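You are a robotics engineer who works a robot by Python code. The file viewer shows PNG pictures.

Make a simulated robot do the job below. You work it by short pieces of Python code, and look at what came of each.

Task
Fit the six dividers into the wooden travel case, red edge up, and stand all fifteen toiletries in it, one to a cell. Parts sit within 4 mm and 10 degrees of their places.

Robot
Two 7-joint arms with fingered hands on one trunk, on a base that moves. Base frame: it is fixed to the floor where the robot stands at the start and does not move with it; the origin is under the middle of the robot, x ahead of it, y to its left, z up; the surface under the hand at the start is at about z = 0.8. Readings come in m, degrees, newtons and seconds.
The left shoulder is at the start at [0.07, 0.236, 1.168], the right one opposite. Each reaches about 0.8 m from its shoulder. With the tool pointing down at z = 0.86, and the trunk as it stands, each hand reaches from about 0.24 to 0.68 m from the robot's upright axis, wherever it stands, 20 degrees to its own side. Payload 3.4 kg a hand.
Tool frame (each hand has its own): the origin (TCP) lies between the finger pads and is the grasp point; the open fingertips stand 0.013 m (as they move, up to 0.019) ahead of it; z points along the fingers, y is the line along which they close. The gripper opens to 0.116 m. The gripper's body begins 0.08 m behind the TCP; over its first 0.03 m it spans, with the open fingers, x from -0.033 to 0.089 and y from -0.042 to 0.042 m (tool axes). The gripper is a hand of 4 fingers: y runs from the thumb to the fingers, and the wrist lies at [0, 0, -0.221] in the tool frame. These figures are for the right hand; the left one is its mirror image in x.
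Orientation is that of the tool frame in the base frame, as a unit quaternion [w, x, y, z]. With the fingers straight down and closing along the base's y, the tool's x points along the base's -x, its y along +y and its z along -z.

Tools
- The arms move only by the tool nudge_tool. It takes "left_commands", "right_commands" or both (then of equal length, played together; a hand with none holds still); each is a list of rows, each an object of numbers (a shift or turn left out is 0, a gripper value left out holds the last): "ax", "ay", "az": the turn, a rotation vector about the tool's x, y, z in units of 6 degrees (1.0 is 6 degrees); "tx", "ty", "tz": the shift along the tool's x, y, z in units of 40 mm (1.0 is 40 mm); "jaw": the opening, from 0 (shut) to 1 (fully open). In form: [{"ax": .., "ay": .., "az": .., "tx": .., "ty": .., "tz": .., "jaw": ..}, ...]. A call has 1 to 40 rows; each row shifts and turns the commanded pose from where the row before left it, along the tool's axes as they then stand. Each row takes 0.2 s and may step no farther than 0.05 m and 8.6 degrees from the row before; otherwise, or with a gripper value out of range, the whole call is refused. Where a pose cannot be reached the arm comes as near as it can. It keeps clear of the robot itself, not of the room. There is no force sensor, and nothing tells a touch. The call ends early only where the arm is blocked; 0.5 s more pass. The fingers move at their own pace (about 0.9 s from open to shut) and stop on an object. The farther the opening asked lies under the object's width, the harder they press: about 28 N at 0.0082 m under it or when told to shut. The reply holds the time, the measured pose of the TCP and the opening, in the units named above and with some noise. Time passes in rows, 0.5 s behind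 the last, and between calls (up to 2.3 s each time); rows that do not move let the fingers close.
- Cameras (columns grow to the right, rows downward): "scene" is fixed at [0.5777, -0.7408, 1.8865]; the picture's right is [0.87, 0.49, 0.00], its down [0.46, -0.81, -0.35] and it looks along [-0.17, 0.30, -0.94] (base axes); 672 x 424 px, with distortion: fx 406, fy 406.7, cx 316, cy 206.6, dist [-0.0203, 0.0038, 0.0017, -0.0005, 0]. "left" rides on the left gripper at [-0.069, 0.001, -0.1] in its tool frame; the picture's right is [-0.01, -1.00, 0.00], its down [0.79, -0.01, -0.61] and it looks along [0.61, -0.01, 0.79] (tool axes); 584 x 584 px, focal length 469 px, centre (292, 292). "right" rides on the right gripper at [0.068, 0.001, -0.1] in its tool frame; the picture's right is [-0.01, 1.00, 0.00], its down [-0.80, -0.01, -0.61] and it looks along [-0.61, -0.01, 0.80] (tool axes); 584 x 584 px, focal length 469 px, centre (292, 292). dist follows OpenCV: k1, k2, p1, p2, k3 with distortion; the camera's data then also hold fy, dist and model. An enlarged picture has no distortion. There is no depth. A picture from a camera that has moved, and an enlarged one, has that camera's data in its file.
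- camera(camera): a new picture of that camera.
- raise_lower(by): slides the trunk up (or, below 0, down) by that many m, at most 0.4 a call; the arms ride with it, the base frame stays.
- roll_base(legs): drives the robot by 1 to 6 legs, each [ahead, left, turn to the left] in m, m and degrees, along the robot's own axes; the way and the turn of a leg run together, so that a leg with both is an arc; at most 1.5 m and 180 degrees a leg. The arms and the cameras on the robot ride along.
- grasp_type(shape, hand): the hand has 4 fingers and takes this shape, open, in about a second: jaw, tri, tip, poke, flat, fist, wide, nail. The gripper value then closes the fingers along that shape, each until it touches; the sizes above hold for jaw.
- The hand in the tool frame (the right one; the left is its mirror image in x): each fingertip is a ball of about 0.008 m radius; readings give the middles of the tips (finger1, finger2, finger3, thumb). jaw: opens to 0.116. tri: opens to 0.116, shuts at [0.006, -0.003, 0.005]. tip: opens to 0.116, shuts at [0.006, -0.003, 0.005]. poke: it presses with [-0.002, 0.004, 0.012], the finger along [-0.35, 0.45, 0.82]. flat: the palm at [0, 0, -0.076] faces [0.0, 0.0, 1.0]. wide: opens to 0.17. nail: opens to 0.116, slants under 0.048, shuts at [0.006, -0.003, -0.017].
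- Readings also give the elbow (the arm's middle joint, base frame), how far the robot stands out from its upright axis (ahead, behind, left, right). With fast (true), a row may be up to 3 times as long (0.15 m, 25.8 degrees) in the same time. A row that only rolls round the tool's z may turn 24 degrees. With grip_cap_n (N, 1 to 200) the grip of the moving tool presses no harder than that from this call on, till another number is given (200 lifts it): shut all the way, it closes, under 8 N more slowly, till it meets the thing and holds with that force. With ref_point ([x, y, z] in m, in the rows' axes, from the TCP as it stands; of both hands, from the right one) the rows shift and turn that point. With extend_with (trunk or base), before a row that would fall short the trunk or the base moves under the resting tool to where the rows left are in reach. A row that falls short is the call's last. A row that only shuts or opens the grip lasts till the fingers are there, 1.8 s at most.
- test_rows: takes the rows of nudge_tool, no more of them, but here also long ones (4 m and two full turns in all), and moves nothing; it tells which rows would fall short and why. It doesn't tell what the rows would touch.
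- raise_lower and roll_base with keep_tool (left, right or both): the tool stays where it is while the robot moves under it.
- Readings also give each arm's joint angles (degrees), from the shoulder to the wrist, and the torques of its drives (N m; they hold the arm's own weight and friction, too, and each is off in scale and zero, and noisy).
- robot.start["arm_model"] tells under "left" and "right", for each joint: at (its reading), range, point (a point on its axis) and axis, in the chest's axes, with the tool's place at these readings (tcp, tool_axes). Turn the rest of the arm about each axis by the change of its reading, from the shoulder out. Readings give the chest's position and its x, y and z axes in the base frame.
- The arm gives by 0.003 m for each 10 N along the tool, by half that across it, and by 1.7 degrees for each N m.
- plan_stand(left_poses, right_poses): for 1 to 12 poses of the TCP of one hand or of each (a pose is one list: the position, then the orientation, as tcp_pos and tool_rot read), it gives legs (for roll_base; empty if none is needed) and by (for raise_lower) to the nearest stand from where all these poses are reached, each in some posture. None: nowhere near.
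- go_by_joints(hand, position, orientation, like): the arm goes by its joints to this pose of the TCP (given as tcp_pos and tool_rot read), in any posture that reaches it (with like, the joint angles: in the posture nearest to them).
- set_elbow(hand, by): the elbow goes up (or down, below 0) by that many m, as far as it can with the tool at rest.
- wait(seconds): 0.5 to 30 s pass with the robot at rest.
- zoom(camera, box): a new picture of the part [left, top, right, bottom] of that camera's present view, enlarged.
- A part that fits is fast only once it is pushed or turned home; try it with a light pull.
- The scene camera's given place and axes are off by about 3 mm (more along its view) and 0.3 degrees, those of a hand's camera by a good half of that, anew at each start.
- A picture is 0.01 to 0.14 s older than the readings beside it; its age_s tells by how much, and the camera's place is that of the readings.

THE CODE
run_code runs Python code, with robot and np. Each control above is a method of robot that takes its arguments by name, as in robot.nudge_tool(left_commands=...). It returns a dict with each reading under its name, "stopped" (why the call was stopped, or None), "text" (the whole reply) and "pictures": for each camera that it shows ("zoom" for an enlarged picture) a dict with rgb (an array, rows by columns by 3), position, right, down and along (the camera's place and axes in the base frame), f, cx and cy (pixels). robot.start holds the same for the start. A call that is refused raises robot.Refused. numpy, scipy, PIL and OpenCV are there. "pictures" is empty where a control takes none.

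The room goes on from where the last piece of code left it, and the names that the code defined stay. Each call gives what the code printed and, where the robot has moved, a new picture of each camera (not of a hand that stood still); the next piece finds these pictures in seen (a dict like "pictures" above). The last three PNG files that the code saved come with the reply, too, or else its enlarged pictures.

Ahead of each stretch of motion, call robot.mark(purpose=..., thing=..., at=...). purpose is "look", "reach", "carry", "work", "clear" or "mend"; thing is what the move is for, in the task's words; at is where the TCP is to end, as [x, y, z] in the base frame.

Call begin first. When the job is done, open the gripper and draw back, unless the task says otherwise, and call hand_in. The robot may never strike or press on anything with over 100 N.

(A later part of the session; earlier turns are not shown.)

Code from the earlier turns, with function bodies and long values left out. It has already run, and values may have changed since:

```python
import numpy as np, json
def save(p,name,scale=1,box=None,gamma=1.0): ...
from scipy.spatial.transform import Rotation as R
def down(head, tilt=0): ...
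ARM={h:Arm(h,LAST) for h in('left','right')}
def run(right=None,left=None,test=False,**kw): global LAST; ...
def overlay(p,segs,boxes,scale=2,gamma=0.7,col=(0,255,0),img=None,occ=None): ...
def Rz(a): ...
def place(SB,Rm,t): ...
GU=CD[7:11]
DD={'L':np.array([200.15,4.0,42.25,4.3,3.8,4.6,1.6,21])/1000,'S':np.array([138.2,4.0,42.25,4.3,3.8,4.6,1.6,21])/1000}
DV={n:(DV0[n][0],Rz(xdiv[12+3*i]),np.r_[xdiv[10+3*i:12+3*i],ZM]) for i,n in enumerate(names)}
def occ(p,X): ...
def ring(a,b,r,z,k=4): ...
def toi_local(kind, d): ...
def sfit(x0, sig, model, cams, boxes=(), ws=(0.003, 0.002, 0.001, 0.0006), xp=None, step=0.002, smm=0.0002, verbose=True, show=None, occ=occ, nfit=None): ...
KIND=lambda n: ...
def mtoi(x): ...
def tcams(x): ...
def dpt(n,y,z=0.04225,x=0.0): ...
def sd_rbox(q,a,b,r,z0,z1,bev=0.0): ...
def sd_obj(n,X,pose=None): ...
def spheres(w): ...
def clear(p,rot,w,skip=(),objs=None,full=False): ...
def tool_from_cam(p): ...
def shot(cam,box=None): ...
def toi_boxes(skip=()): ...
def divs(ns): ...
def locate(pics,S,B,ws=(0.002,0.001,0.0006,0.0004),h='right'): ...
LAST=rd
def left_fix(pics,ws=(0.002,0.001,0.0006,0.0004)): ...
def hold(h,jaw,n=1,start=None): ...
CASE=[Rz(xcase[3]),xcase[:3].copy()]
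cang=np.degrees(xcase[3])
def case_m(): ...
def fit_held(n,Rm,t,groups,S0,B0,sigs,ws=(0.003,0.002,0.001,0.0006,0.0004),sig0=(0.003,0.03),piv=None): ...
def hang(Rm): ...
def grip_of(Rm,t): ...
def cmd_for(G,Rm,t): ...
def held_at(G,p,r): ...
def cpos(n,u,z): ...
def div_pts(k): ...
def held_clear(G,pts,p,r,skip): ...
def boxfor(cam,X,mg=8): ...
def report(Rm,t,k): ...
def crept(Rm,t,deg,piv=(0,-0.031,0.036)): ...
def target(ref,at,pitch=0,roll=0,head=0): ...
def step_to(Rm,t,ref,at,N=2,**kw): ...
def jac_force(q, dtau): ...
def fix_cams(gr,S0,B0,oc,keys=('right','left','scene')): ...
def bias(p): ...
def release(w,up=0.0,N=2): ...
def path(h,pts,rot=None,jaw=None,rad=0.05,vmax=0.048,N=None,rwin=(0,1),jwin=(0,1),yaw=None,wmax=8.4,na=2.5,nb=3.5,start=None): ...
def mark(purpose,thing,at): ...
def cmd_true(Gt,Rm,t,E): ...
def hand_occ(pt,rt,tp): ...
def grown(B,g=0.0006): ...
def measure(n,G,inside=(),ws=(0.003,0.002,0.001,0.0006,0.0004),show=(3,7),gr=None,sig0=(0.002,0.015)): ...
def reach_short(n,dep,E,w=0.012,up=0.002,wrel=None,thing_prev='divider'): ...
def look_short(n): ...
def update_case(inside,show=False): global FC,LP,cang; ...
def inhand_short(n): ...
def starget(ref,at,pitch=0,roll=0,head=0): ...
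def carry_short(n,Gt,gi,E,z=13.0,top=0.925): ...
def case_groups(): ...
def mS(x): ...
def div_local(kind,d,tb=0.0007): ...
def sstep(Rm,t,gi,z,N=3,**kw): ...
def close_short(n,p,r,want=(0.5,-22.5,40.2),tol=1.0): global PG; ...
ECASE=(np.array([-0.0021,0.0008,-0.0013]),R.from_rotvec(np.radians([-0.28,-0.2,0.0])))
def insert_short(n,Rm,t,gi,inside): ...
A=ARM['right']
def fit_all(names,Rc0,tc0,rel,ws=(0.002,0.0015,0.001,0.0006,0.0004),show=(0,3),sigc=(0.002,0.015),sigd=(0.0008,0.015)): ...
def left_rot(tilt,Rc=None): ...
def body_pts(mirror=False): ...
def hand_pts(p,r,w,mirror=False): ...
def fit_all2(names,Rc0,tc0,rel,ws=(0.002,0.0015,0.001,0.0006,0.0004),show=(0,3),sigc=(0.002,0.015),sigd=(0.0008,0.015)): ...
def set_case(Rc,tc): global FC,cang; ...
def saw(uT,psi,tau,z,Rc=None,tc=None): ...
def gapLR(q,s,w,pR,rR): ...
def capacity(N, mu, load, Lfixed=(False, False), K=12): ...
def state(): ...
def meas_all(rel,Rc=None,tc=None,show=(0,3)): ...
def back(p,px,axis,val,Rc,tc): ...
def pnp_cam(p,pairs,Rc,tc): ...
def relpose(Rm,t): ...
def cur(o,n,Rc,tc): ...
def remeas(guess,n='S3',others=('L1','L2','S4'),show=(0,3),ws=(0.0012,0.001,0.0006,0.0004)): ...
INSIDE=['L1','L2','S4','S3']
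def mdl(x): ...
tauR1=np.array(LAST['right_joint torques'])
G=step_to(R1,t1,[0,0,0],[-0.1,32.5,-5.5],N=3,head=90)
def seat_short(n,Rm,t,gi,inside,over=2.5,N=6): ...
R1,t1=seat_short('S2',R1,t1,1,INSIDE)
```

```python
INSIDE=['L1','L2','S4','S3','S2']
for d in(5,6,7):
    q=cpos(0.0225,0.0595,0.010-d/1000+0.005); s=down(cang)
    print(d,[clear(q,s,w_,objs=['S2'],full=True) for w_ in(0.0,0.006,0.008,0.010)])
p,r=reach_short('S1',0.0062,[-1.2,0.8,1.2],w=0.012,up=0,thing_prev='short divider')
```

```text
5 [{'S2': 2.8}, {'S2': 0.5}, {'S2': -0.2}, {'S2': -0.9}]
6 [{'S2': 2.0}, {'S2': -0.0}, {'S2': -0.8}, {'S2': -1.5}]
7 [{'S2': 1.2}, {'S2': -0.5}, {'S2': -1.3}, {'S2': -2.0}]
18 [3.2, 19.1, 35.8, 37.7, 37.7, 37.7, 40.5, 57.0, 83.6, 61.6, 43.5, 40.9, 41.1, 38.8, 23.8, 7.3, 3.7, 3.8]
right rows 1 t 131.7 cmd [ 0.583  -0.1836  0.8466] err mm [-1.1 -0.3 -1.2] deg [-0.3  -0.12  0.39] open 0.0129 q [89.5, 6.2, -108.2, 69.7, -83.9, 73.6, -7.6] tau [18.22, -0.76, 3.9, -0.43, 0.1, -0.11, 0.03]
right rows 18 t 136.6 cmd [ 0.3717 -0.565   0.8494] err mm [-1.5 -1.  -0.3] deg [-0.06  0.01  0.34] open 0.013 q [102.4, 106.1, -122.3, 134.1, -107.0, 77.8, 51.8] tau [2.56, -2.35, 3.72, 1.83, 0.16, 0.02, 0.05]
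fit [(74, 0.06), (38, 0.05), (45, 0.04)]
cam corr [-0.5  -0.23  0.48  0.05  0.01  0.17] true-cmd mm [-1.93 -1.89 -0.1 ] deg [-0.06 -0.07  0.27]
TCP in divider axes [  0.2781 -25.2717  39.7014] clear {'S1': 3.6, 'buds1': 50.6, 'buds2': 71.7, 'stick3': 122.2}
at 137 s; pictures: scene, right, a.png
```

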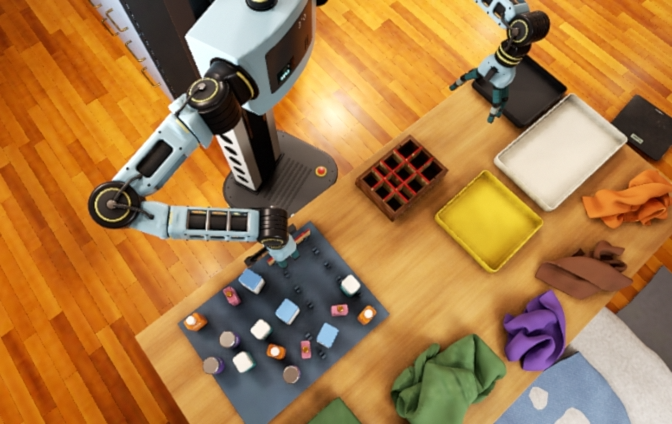

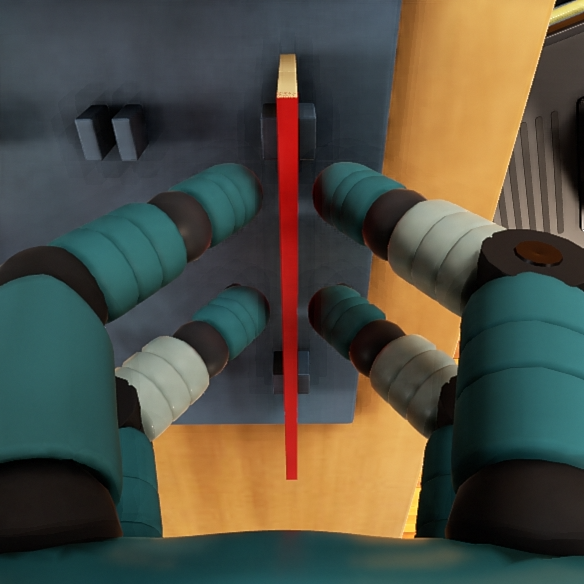

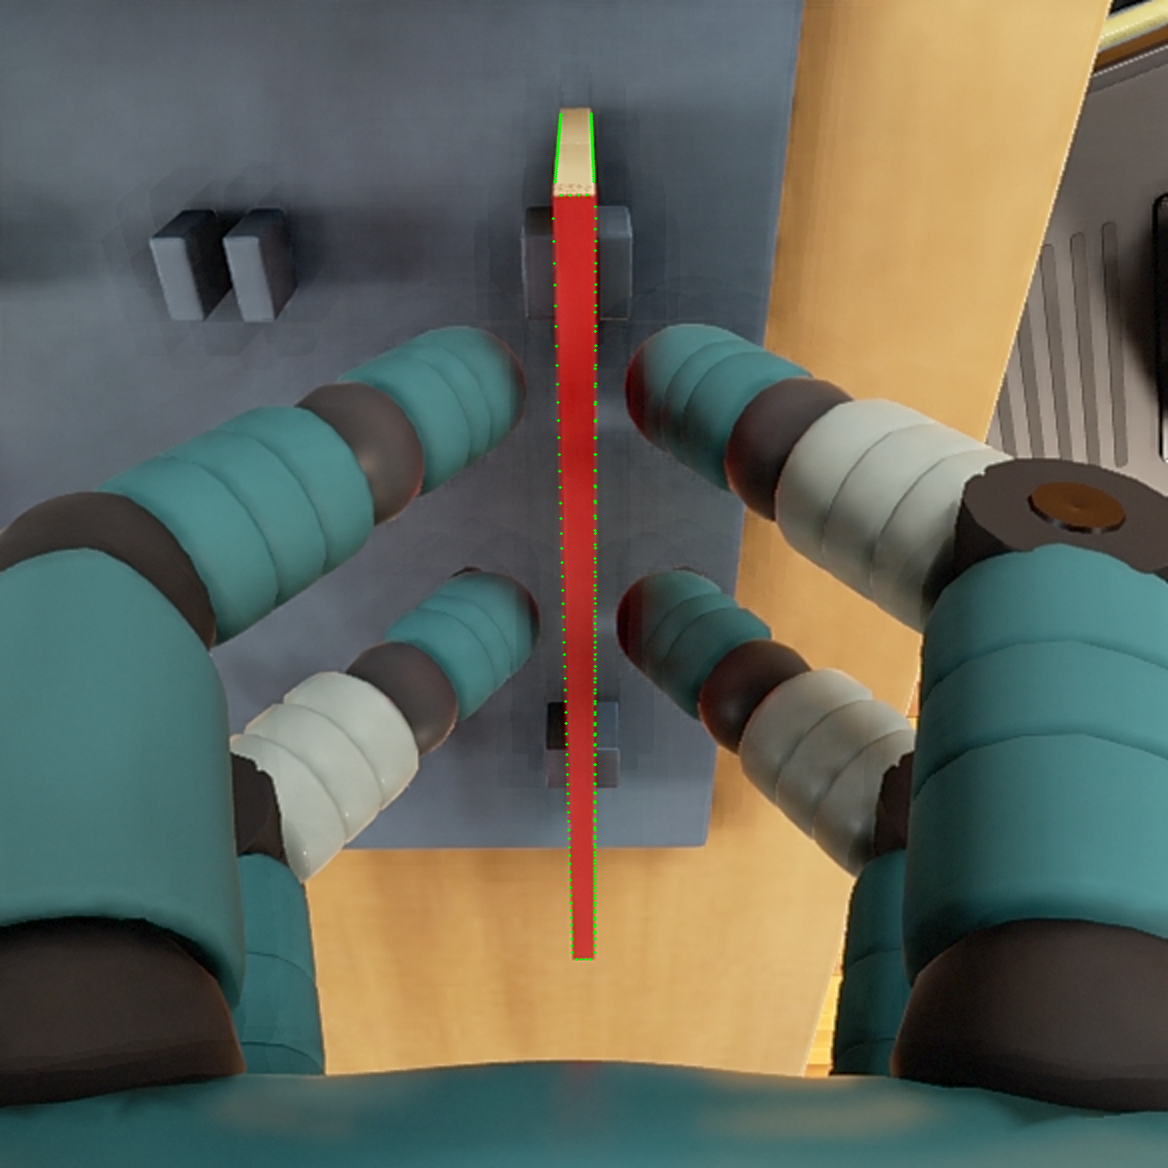

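```python
Gt=close_short('S1',p,r,want=(0.3,-25.3,39.7))
C=update_case(INSIDE)
G=carry_short('S1',Gt,0,(np.array([-0.0015,0.0006,-0.0008]),ECASE[1]),z=14.5,top=0.915)
R1,t1,C1,M1,oc1=measure('S1',G,inside=INSIDE,show=(0,3),sig0=(0.002,0.03))
```

```text
right rows 1 t 137.9 cmd [ 0.3717 -0.565   0.8494] err mm [-1.2 -0.7  0.1] deg [-0.06  0.01  0.34] open 0.0022 q [102.4, 106.0, -122.3, 134.1, -106.9, 77.9, 51.8] tau [2.37, -2.16, 3.27, 1.87, 0.07, -0.08, 0.04]
fit [(65, 0.04), (35, 0.03), (24, 0.06), (93, 0.11), (55, 0.11)]
sd [0.27 0.2  0.57 2.8  3.19 1.29] cams [[-0.04, 0.27, 0.06, -0.65, -0.41, 0.68], [0.05, -0.29, 0.12, 0.81, 0.31, -0.01], [-0.01, 0.0, 0.0, -0.0, -0.01, -0.0]]
 in hand [-24.5    0.16  39.37] [179.49   1.01 -89.94]
fit [(984, 0.08), (496, 0.07), (1022, 0.12), (872, 0.13)]
case moved [-0.07  0.03] -0.052 now [ 0.5508 -0.2066  0.8442] -19.3
  L1 ends [-22.5 100.2 -31.8] [ -22.3 -100.   -31.7] lean -0.01
  L2 ends [ 22.7 100.1 -32. ] [  22.6 -100.1  -31.9] lean 0.23
  S4 ends [-69.  -53.2 -31.9] [ 69.2 -53.3 -32. ] lean -0.06
  S3 ends [-68.9 -20.6 -32. ] [ 69.3 -20.7 -32. ] lean 0.12
  S2 ends [-68.9  32.6 -32. ] [ 69.3  32.8 -32. ] lean 0.21
18 [(20.5, 'L2'), (9.5, 'L2'), (5.1, 'L2')]
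right rows 18 t 142.1 cmd [ 0.5957 -0.1584  0.8986] err mm [-1.6  3.4 -4.1] deg [-0.26 -0.07  0.01] open 0.0025 q [92.1, 0.4, -103.7, 61.3, -81.1, 80.0, -10.8] tau [18.33, -0.32, 3.61, -0.89, -0.02, -0.13, 0.03]
  left [-0.41 -1.22 -0.96 -0.85  0.28  0.15]  scene [-0.02  0.   -0.01  0.01 -0.01 -0.05]
fit [(129, 0.05), (72, 0.03), (21, 0.07), (404, 0.06), (251, 0.05), (189, 0.06), (217, 0.16), (275, 0.11)]
sd [0.09 0.06 0.07 1.45 2.73 1.59] cams [[-0.05, -0.01, -0.01, -0.08, 0.2, 0.17], [0.01, -0.01, 0.01, -0.01, 0.01, -0.02], [-0.01, -0.01, 0.0, 0.01, -0.01, -0.01]]
 end +1 bottom (n,u,z) [-68.81  62.21  13.79] top [-68.8   57.79  55.55]
 end -1 bottom (n,u,z) [69.39 62.6  13.78] top [69.4  58.18 55.55]
 pitch, roll, heading in case [ 0.    6.04 90.16]
 true-cmd [-0.84  3.27 -1.86] [-0.27  0.05 -0.06]
 in hand [-23.78  -0.03  39.12] [179.24   7.13 -90.25]
at 142 s; pictures: scene, right, a.png, b.png
```

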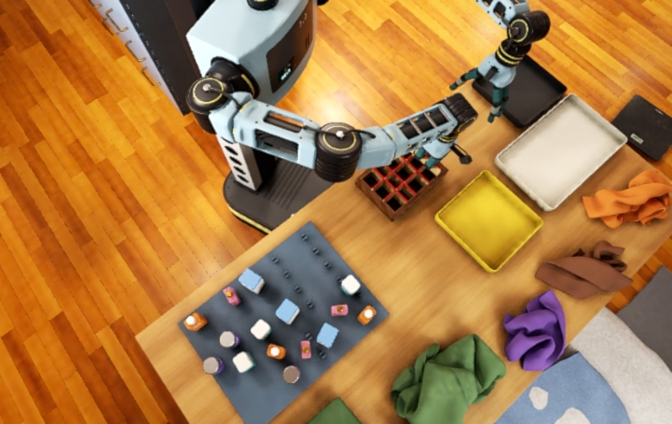

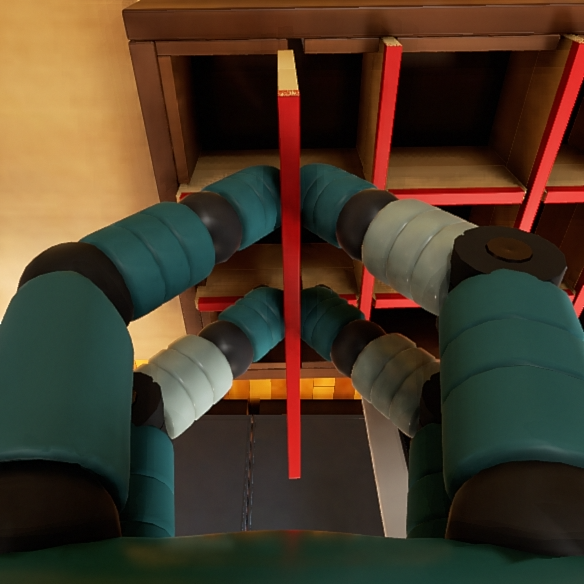

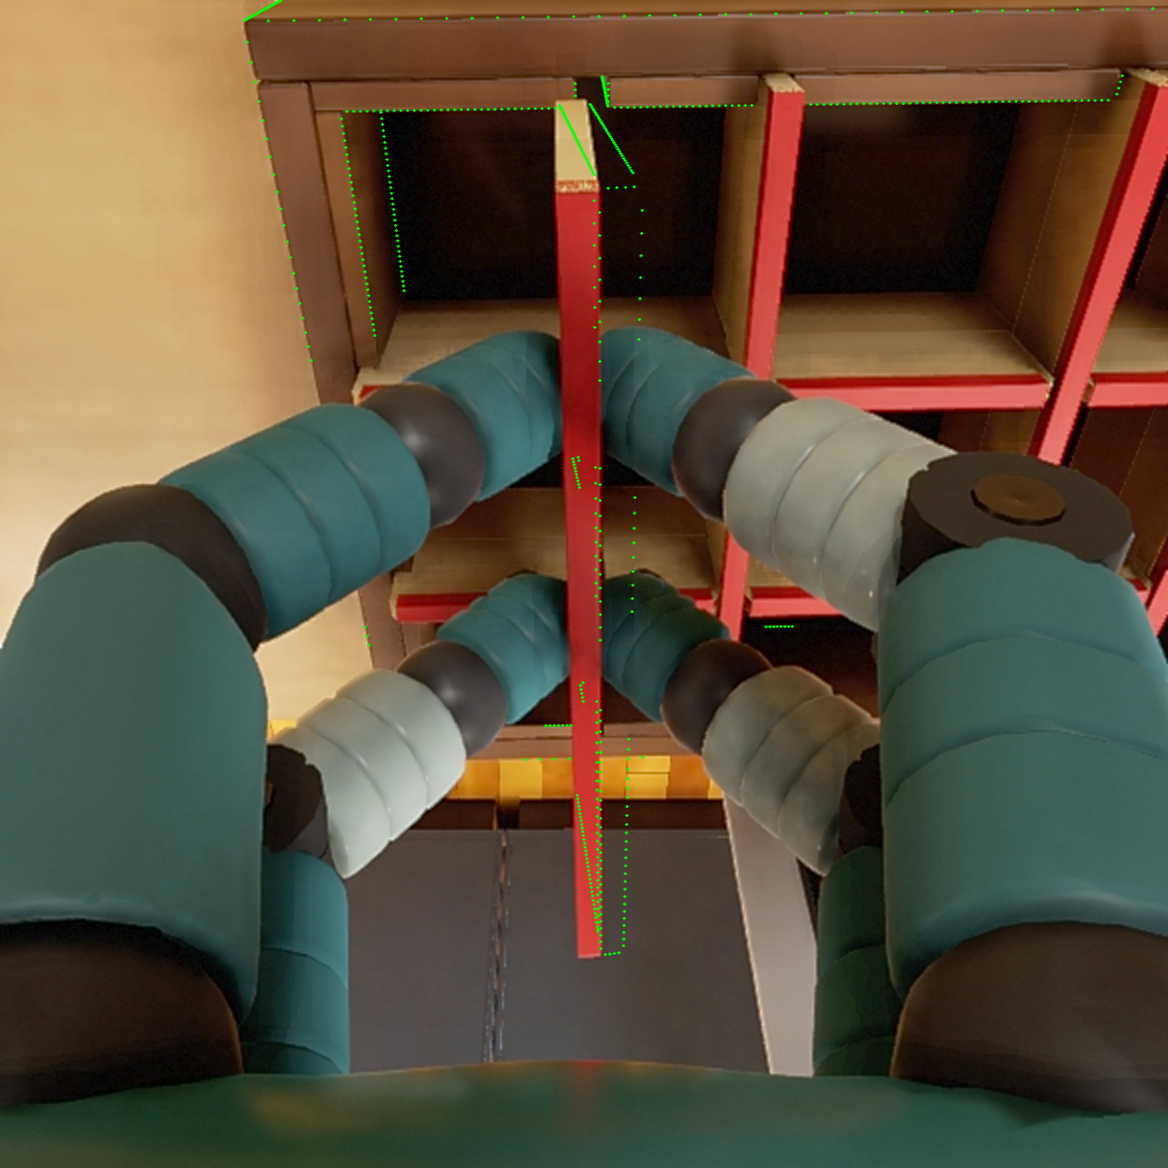

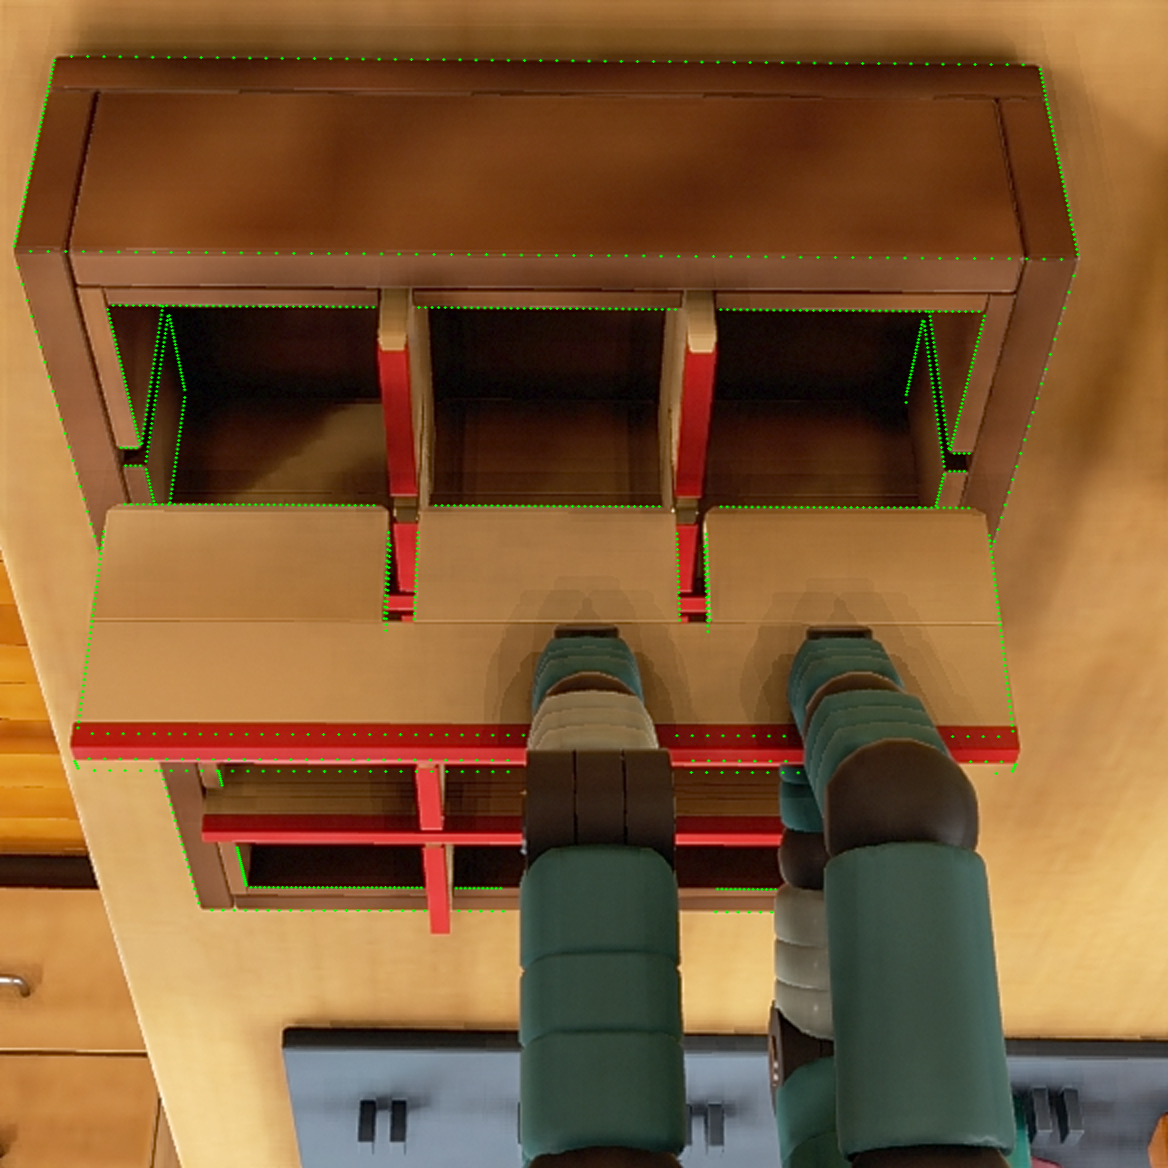

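```python
def measure2(n,Gt,inside,ws=(0.0015,0.001,0.0006,0.0004),show=(0,3),sig0=(0.001,0.012)):
    A=ARM['right']; S0,Bc=case_m(); B0=Bc+grown(divs(inside)[1]); gr=case_groups()
    oc=hand_occ(A.p,A.r,np.array(LAST['right_fingertips']))
    Rm,t=held_at(Gt,np.array(LAST['right_tcp_pos']),A.r)
    gr=fix_cams(gr,S0,B0+grown(place(div_local(DV[n][0],DD[DV[n][0]]),Rm,t)[1]),oc)
    Rm,t=held_at(Gt,*tool_from_cam(gr[0][0]))
    (Rm,t),C,M,oc=fit_held(n,Rm,t,gr,S0,B0,[(.0004,.001),(.0001,.0002),(.00005,.00005)],ws=ws,sig0=sig0)
    report(Rm,t,DV[n][0]); p,r=tool_from_cam(C[0]); print(' true-cmd',np.round((p-A.p)*1000,2),np.round(np.degrees((r*A.r.inv()).as_rotvec()),2))
    G2=(r.inv()*R.from_matrix(Rm),r.inv().apply(t-p)); print(' in hand',np.round(G2[1]*1000,2),np.round(G2[0].as_euler('xyz',degrees=True),2))
    for i,nm in zip(show,'abc'): save(overlay(C[i],*M,occ=oc),nm)
    return Rm,t,G2
R1,t1,Gt=measure2('S1',Gt,INSIDE)
```

```text
left [-0.44 -1.22 -0.96 -0.84  0.35  0.11]  scene [-0.03  0.01 -0.02  0.01 -0.01 -0.04]
fit [(168, 0.07), (102, 0.05), (39, 0.05), (427, 0.07), (274, 0.07), (198, 0.06), (232, 0.14), (277, 0.1)]
sd [0.07 0.05 0.07 1.22 2.18 1.02] cams [[0.08, -0.01, -0.02, -0.11, -0.08, -0.42], [0.0, -0.01, -0.04, -0.02, 0.01, -0.01], [-0.0, -0.01, -0.0, 0.01, -0.0, -0.01]]
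 end +1 bottom (n,u,z) [-68.89  62.21  13.84] top [-68.91  61.9   55.84]
 end -1 bottom (n,u,z) [69.31 62.66 13.9 ] top [69.29 62.35 55.9 ]
 pitch, roll, heading in case [-0.02  0.42 90.19]
 true-cmd [-0.89  3.18 -1.83] [-0.24  0.03 -0.03]
 in hand [-23.86  -0.15  39.06] [179.23   1.47 -90.17]
at 142 s; pictures: a.png, b.png
```

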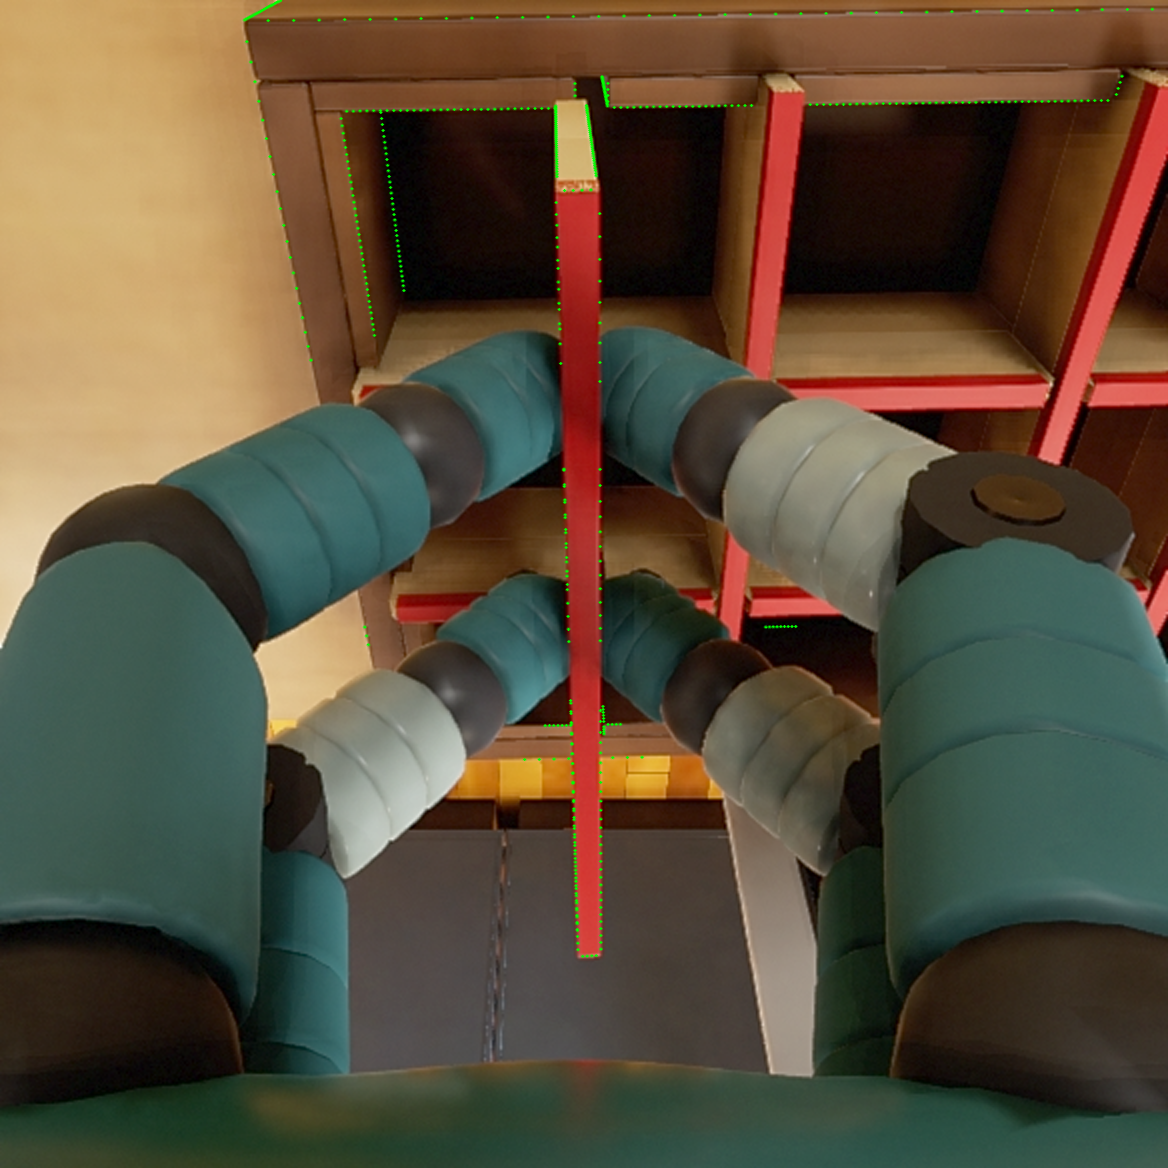

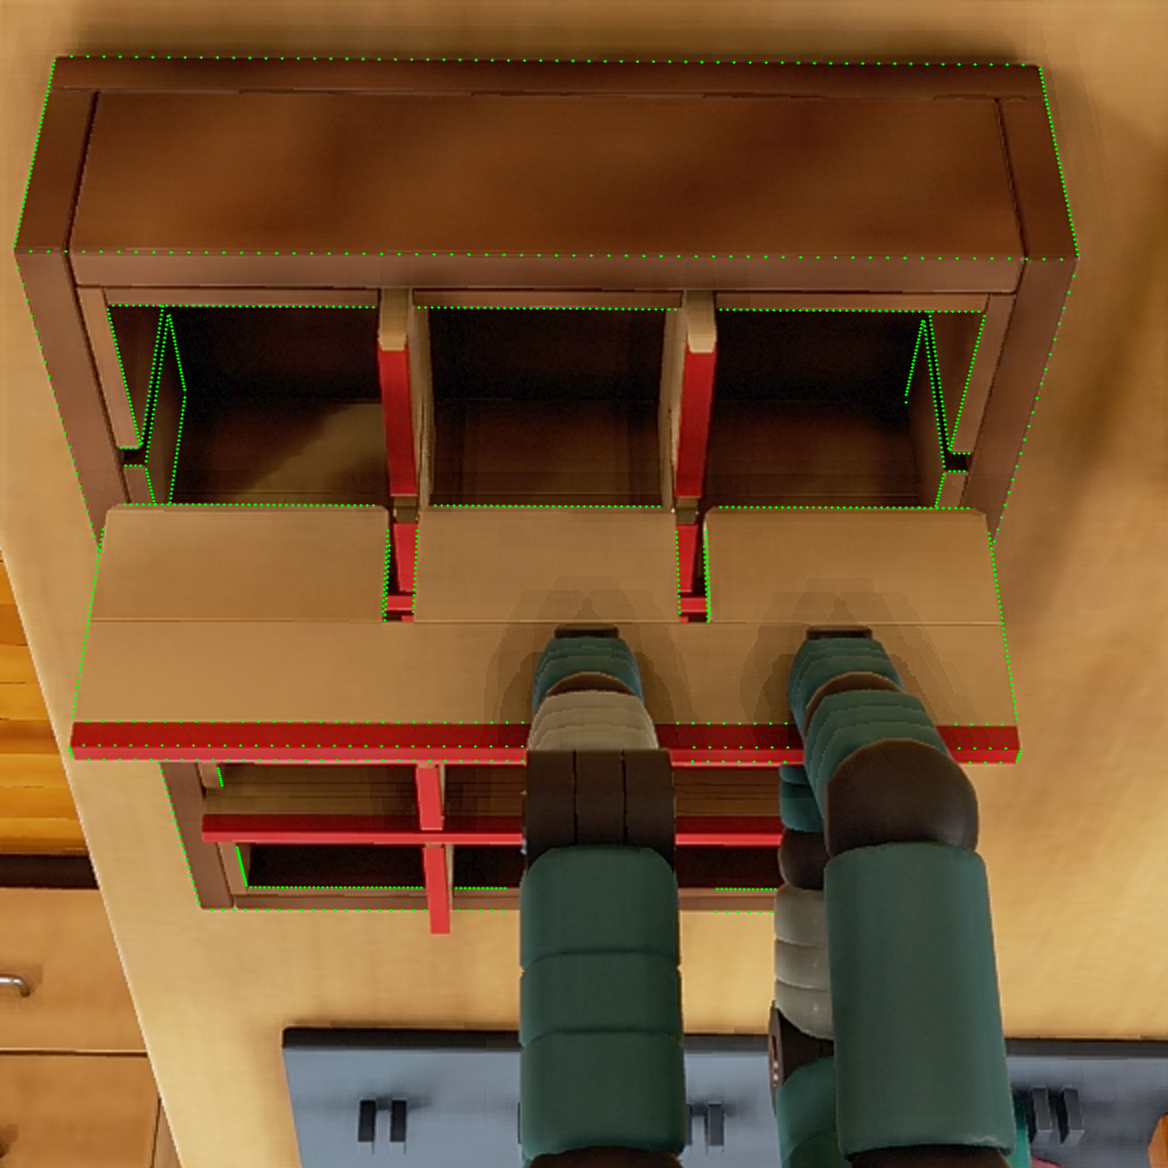

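```python
pT,rT=cmd_true(Gt,*starget([0,0,0],[0,59.5,3.2]),(np.array([-0.0014,0.0016,-0.001]),R.from_rotvec(np.radians([-0.28,0.05,0.03]))))
print((pT-A.p)*1000); mark('carry','short divider',pT); run(path('right',[pT],rT,N=3))
R1,t1,Gt=measure2('S1',Gt,INSIDE,show=(3,))
```

```text
[ -0.5647  -0.9352 -11.5161]
right rows 3 t 143.3 cmd [ 0.5951 -0.1593  0.8871] err mm [-0.9  1.9 -2.7] deg [-0.53  0.24  0.38] open 0.0025 q [91.0, 0.0, -104.5, 60.8, -81.7, 79.7, -10.8] tau [19.5, -0.56, 3.75, -0.59, 0.05, -0.11, 0.03]
  left [-0.44 -1.28 -1.03 -0.86  0.33 -0.23]  scene [-0.01  0.01  0.    0.   -0.   -0.05]
fit [(187, 0.07), (91, 0.06), (51, 0.06), (409, 0.07), (257, 0.07), (186, 0.07), (203, 0.15), (256, 0.11)]
sd [0.07 0.05 0.07 1.3  2.2  1.02] cams [[0.09, -0.02, 0.05, 0.05, -0.55, -0.09], [0.0, -0.01, -0.03, -0.03, 0.01, -0.01], [-0.0, -0.0, -0.0, 0.01, -0.0, -0.01]]
 end +1 bottom (n,u,z) [-69.83  59.4    2.69] top [-69.76  59.53  44.69]
 end -1 bottom (n,u,z) [68.37 59.81  2.45] top [68.44 59.94 44.45]
 pitch, roll, heading in case [ 0.1  -0.18 90.17]
 true-cmd [-2.09  2.17 -1.72] [-0.64  0.17  0.22]
 in hand [-23.76  -0.27  38.97] [179.33   1.67 -90.15]
at 143 s; pictures: scene, right, a.png
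```

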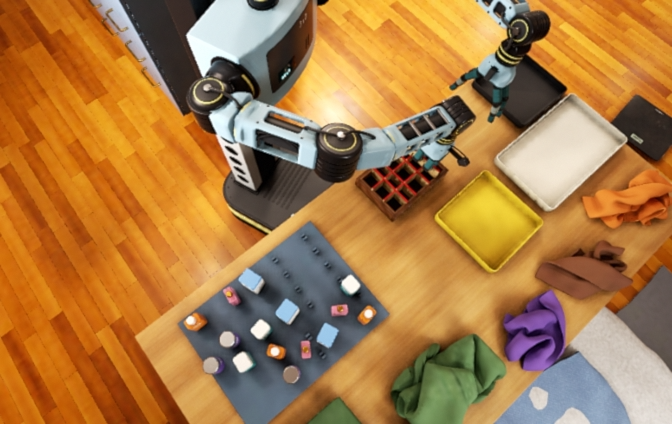

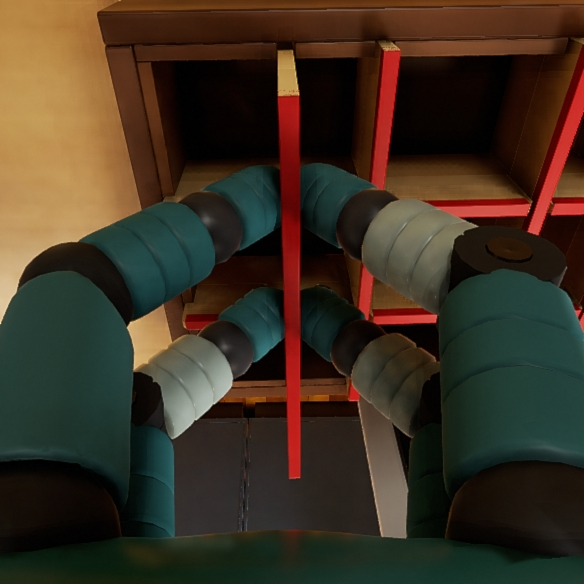

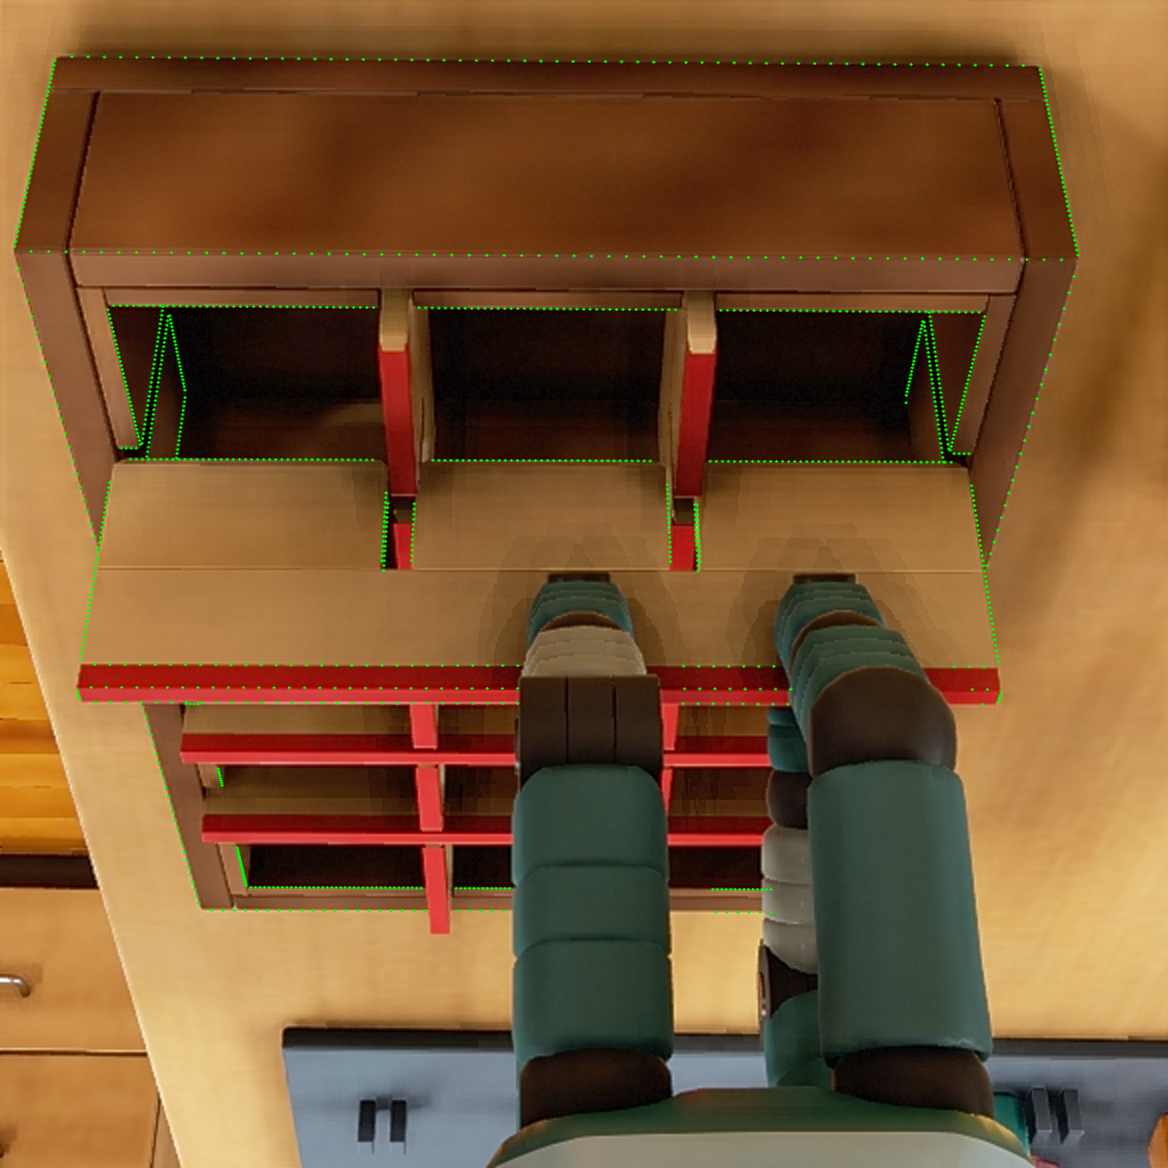

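```python
tauR1=np.array(LAST['right_joint torques'])
mark('carry','short divider',A.p+[0,0,-0.008]); G=step_to(R1,t1,[0,0,0],[-0.3,59.7,-5.5],N=3,head=90.05)
print('force',jac_force(LAST['right_joint angles'],np.array(LAST['right_joint torques'])-tauR1))
R1,t1,Gt=measure2('S1',Gt,INSIDE,show=(3,))
```

```text
step [ 0.31 -0.2  -8.02] [ 0.13 -0.15 -0.12]
right rows 3 t 145.1 cmd [ 0.5954 -0.1595  0.8791] err mm [-1.2  1.2 -3.6] deg [-0.52 -0.1   0.27] open 0.0023 q [90.4, 0.6, -105.0, 61.8, -82.4, 78.3, -10.3] tau [18.59, 0.01, 3.43, -0.89, 0.15, 0.4, -0.03]
force [1.2806 1.8165 0.1063]
  left [-0.31 -1.58 -1.05 -1.23  0.28 -0.55]  scene [-0.02 -0.    0.01  0.01 -0.02 -0.04]
fit [(211, 0.08), (75, 0.04), (78, 0.07), (373, 0.08), (231, 0.07), (168, 0.07), (186, 0.17), (244, 0.11)]
sd [0.07 0.06 0.06 1.28 1.99 0.88] cams [[0.15, 0.04, -0.05, 0.17, -0.52, -0.07], [-0.0, -0.01, -0.03, -0.03, 0.01, -0.01], [0.0, -0.0, -0.0, 0.01, 0.0, -0.0]]
 end +1 bottom (n,u,z) [-69.2   59.24  -5.77] top [-69.32  58.54  36.22]
 end -1 bottom (n,u,z) [68.99 59.22 -5.4 ] top [68.88 58.52 36.59]
 pitch, roll, heading in case [-0.15  0.96 89.99]
 true-cmd [-2.36  0.96 -1.84] [-0.47 -0.14  0.33]
 in hand [-23.87  -0.91  38.82] [179.42   2.36 -89.99]
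at 145 s; pictures: scene, right, a.png
```

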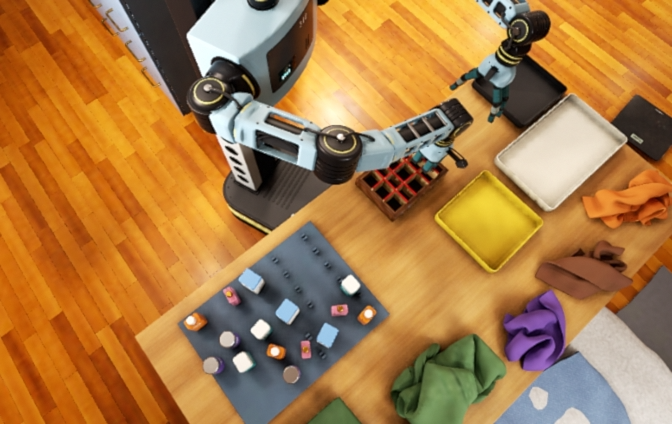

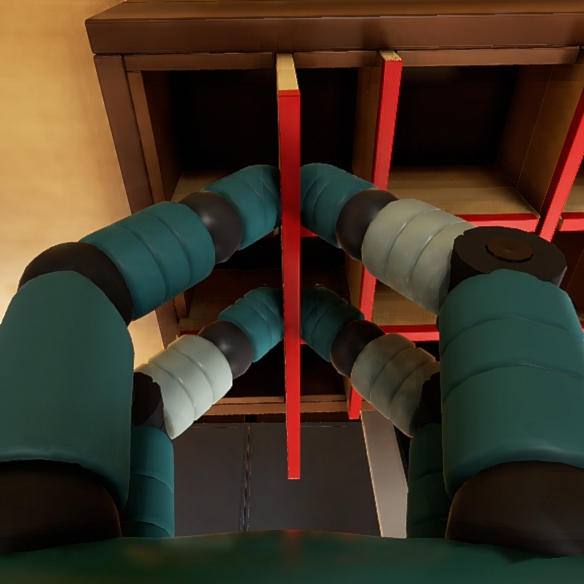

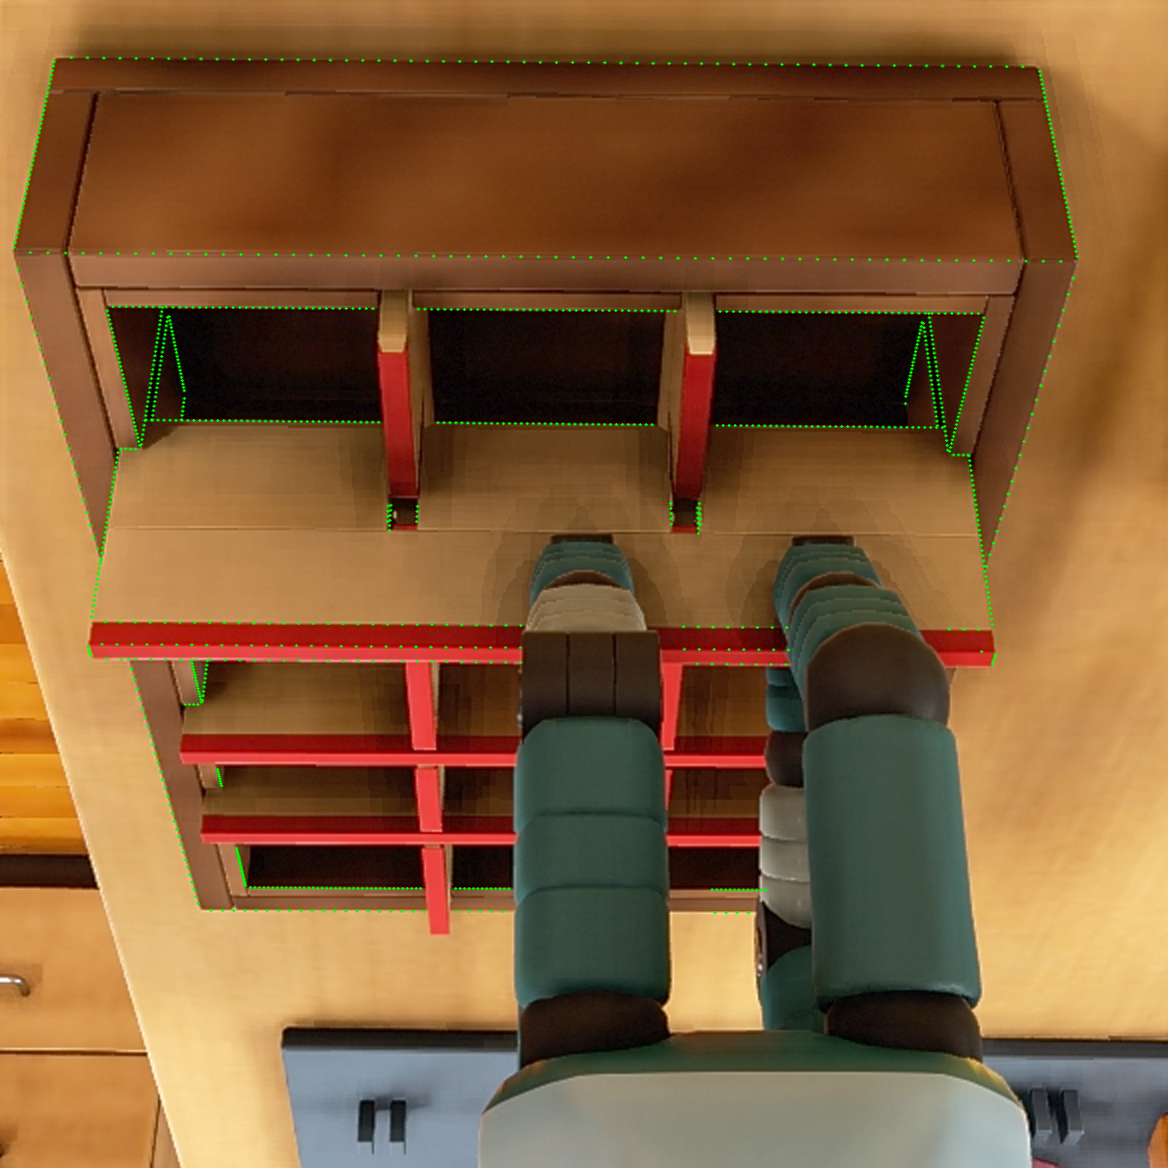

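```python
pT=A.p+CASE[0]@[0.0,0.0009,-0.0226]
pt=pT+np.array([-0.002,0.0006,-0.0005]); print([clear(pt,A.r,w_,objs=['S2','L2','L1'],full=True) for w_ in(0.0,0.008)])
mark('carry','short divider',pT); run(path('right',[pT],N=5))
print('force',jac_force(LAST['right_joint angles'],np.array(LAST['right_joint torques'])-tauR1))
mark('clear','short divider',pT); run(hold('right',0.008/0.116))
R1,t1,C1,M1,oc1=measure('S1',grip_of(*starget([0,0,0],[0,59.5,-32.0])),inside=INSIDE,ws=(0.0015,0.001,0.0006,0.0004),show=(3,))
```

```text
[{'S2': 4.2, 'L2': 6.3, 'L1': 17.3}, {'S2': 1.1, 'L2': 6.3, 'L1': 17.2}]
right rows 5 t 146.5 cmd [ 0.5957 -0.1587  0.8565] err mm [-3.  -0.1 -1.5] deg [-0.5   0.01  0.27] open 0.0023 q [88.1, -0.4, -106.0, 59.9, -83.4, 76.6, -10.8] tau [17.01, -0.72, 3.27, -0.55, 0.12, 0.27, 0.03]
force [1.2965 0.904  2.7436]
right rows 1 t 147.4 cmd [ 0.5957 -0.1587  0.8565] err mm [-3.5 -0.2 -1.8] deg [-0.52 -0.1   0.39] open 0.0062 q [88.1, -0.4, -106.0, 60.0, -83.5, 76.6, -10.8] tau [18.37, -1.44, 3.54, -0.59, 0.16, -0.04, 0.02]
  left [-0.41 -1.27 -0.88 -0.92  0.38 -0.18]  scene [-0.02  0.   -0.    0.01 -0.01 -0.03]
fit [(169, 0.05), (47, 0.03), (67, 0.09), (307, 0.08), (194, 0.05), (122, 0.05), (154, 0.18), (222, 0.1)]
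sd [0.08 0.07 0.12 1.74 3.02 1.48] cams [[-0.05, -0.03, 0.02, -0.15, 0.0, 0.11], [-0.0, -0.01, -0.01, -0.01, 0.01, -0.0], [-0.0, -0.0, -0.0, 0.0, -0.0, -0.0]]
 end +1 bottom (n,u,z) [-69.61  58.04 -31.64] top [-69.7   58.74  10.35]
 end -1 bottom (n,u,z) [ 68.58  58.44 -31.37] top [68.5  59.14 10.63]
 pitch, roll, heading in case [-0.11 -0.96 90.17]
 true-cmd [-3.34  0.53 -0.57] [-0.56 -0.15  0.34]
 in hand [-23.49   0.06  43.42] [179.49   0.53 -90.13]
at 147 s; pictures: scene, right, a.png
```

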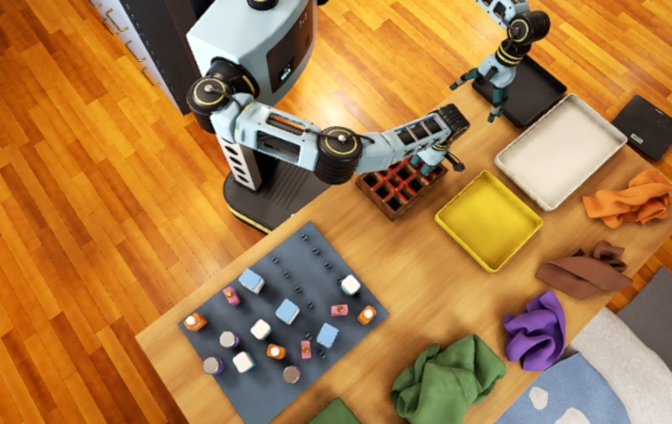

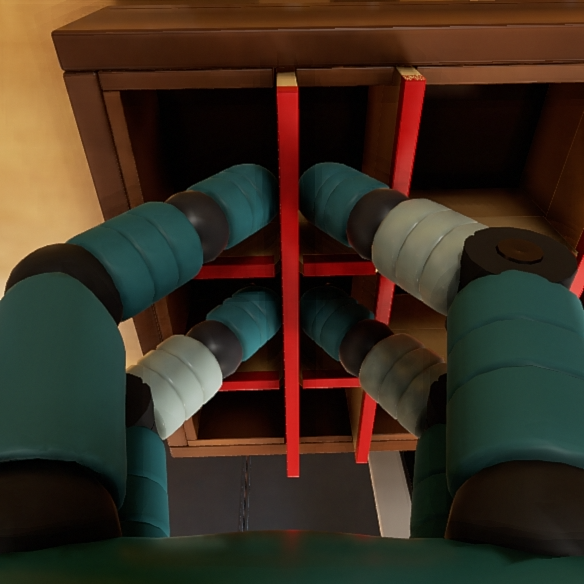

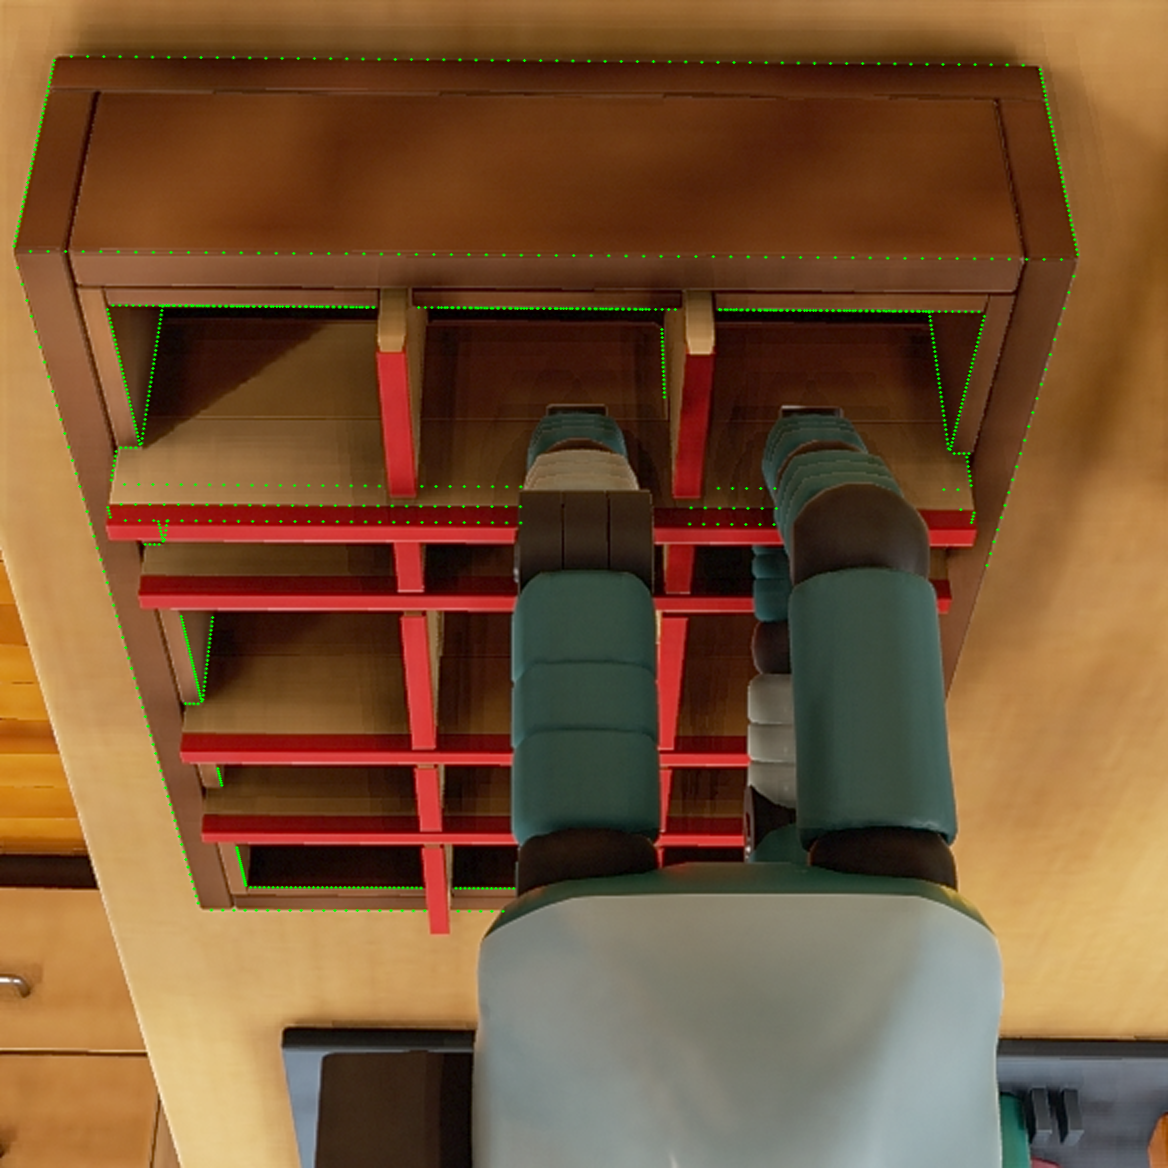

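```python
run(hold('right',0.0115/0.116))
R1,t1,C1,M1,oc1=measure('S1',grip_of(*starget([0,0,0],[0,59.5,-32.0])),inside=INSIDE,ws=(0.0015,0.001,0.0006,0.0004),show=(0,3))
```

```text
right rows 1 t 148.5 cmd [ 0.5957 -0.1587  0.8565] err mm [-3.5 -0.2 -1.7] deg [-0.54 -0.21  0.5 ] open 0.0104 q [88.1, -0.4, -106.0, 60.0, -83.5, 76.6, -10.8] tau [18.4, -1.04, 3.57, -0.88, 0.07, -0.07, 0.01]
  left [-0.37 -1.21 -0.83 -0.84  0.28 -0.07]  scene [-0.02 -0.    0.    0.01 -0.02 -0.02]
fit [(189, 0.05), (58, 0.03), (82, 0.06), (267, 0.08), (175, 0.06), (94, 0.06), (142, 0.16), (209, 0.1)]
sd [0.06 0.11 0.09 2.02 4.21 1.11] cams [[-0.1, -0.05, 0.04, -0.31, -0.01, -0.01], [-0.0, -0.01, -0.01, -0.01, 0.01, 0.01], [-0.0, -0.0, -0.0, 0.0, -0.0, -0.0]]
 end +1 bottom (n,u,z) [-68.96  59.83 -31.96] top [-68.97  59.4   10.04]
 end -1 bottom (n,u,z) [ 69.24  59.97 -31.9 ] top [69.23 59.54 10.09]
 pitch, roll, heading in case [-0.02  0.58 90.06]
 true-cmd [-3.28  0.64 -0.52] [-0.54 -0.13  0.32]
 in hand [-22.84  -1.46  43.85] [179.56   2.06 -90.06]
at 148 s; pictures: scene, right, a.png, b.png
```

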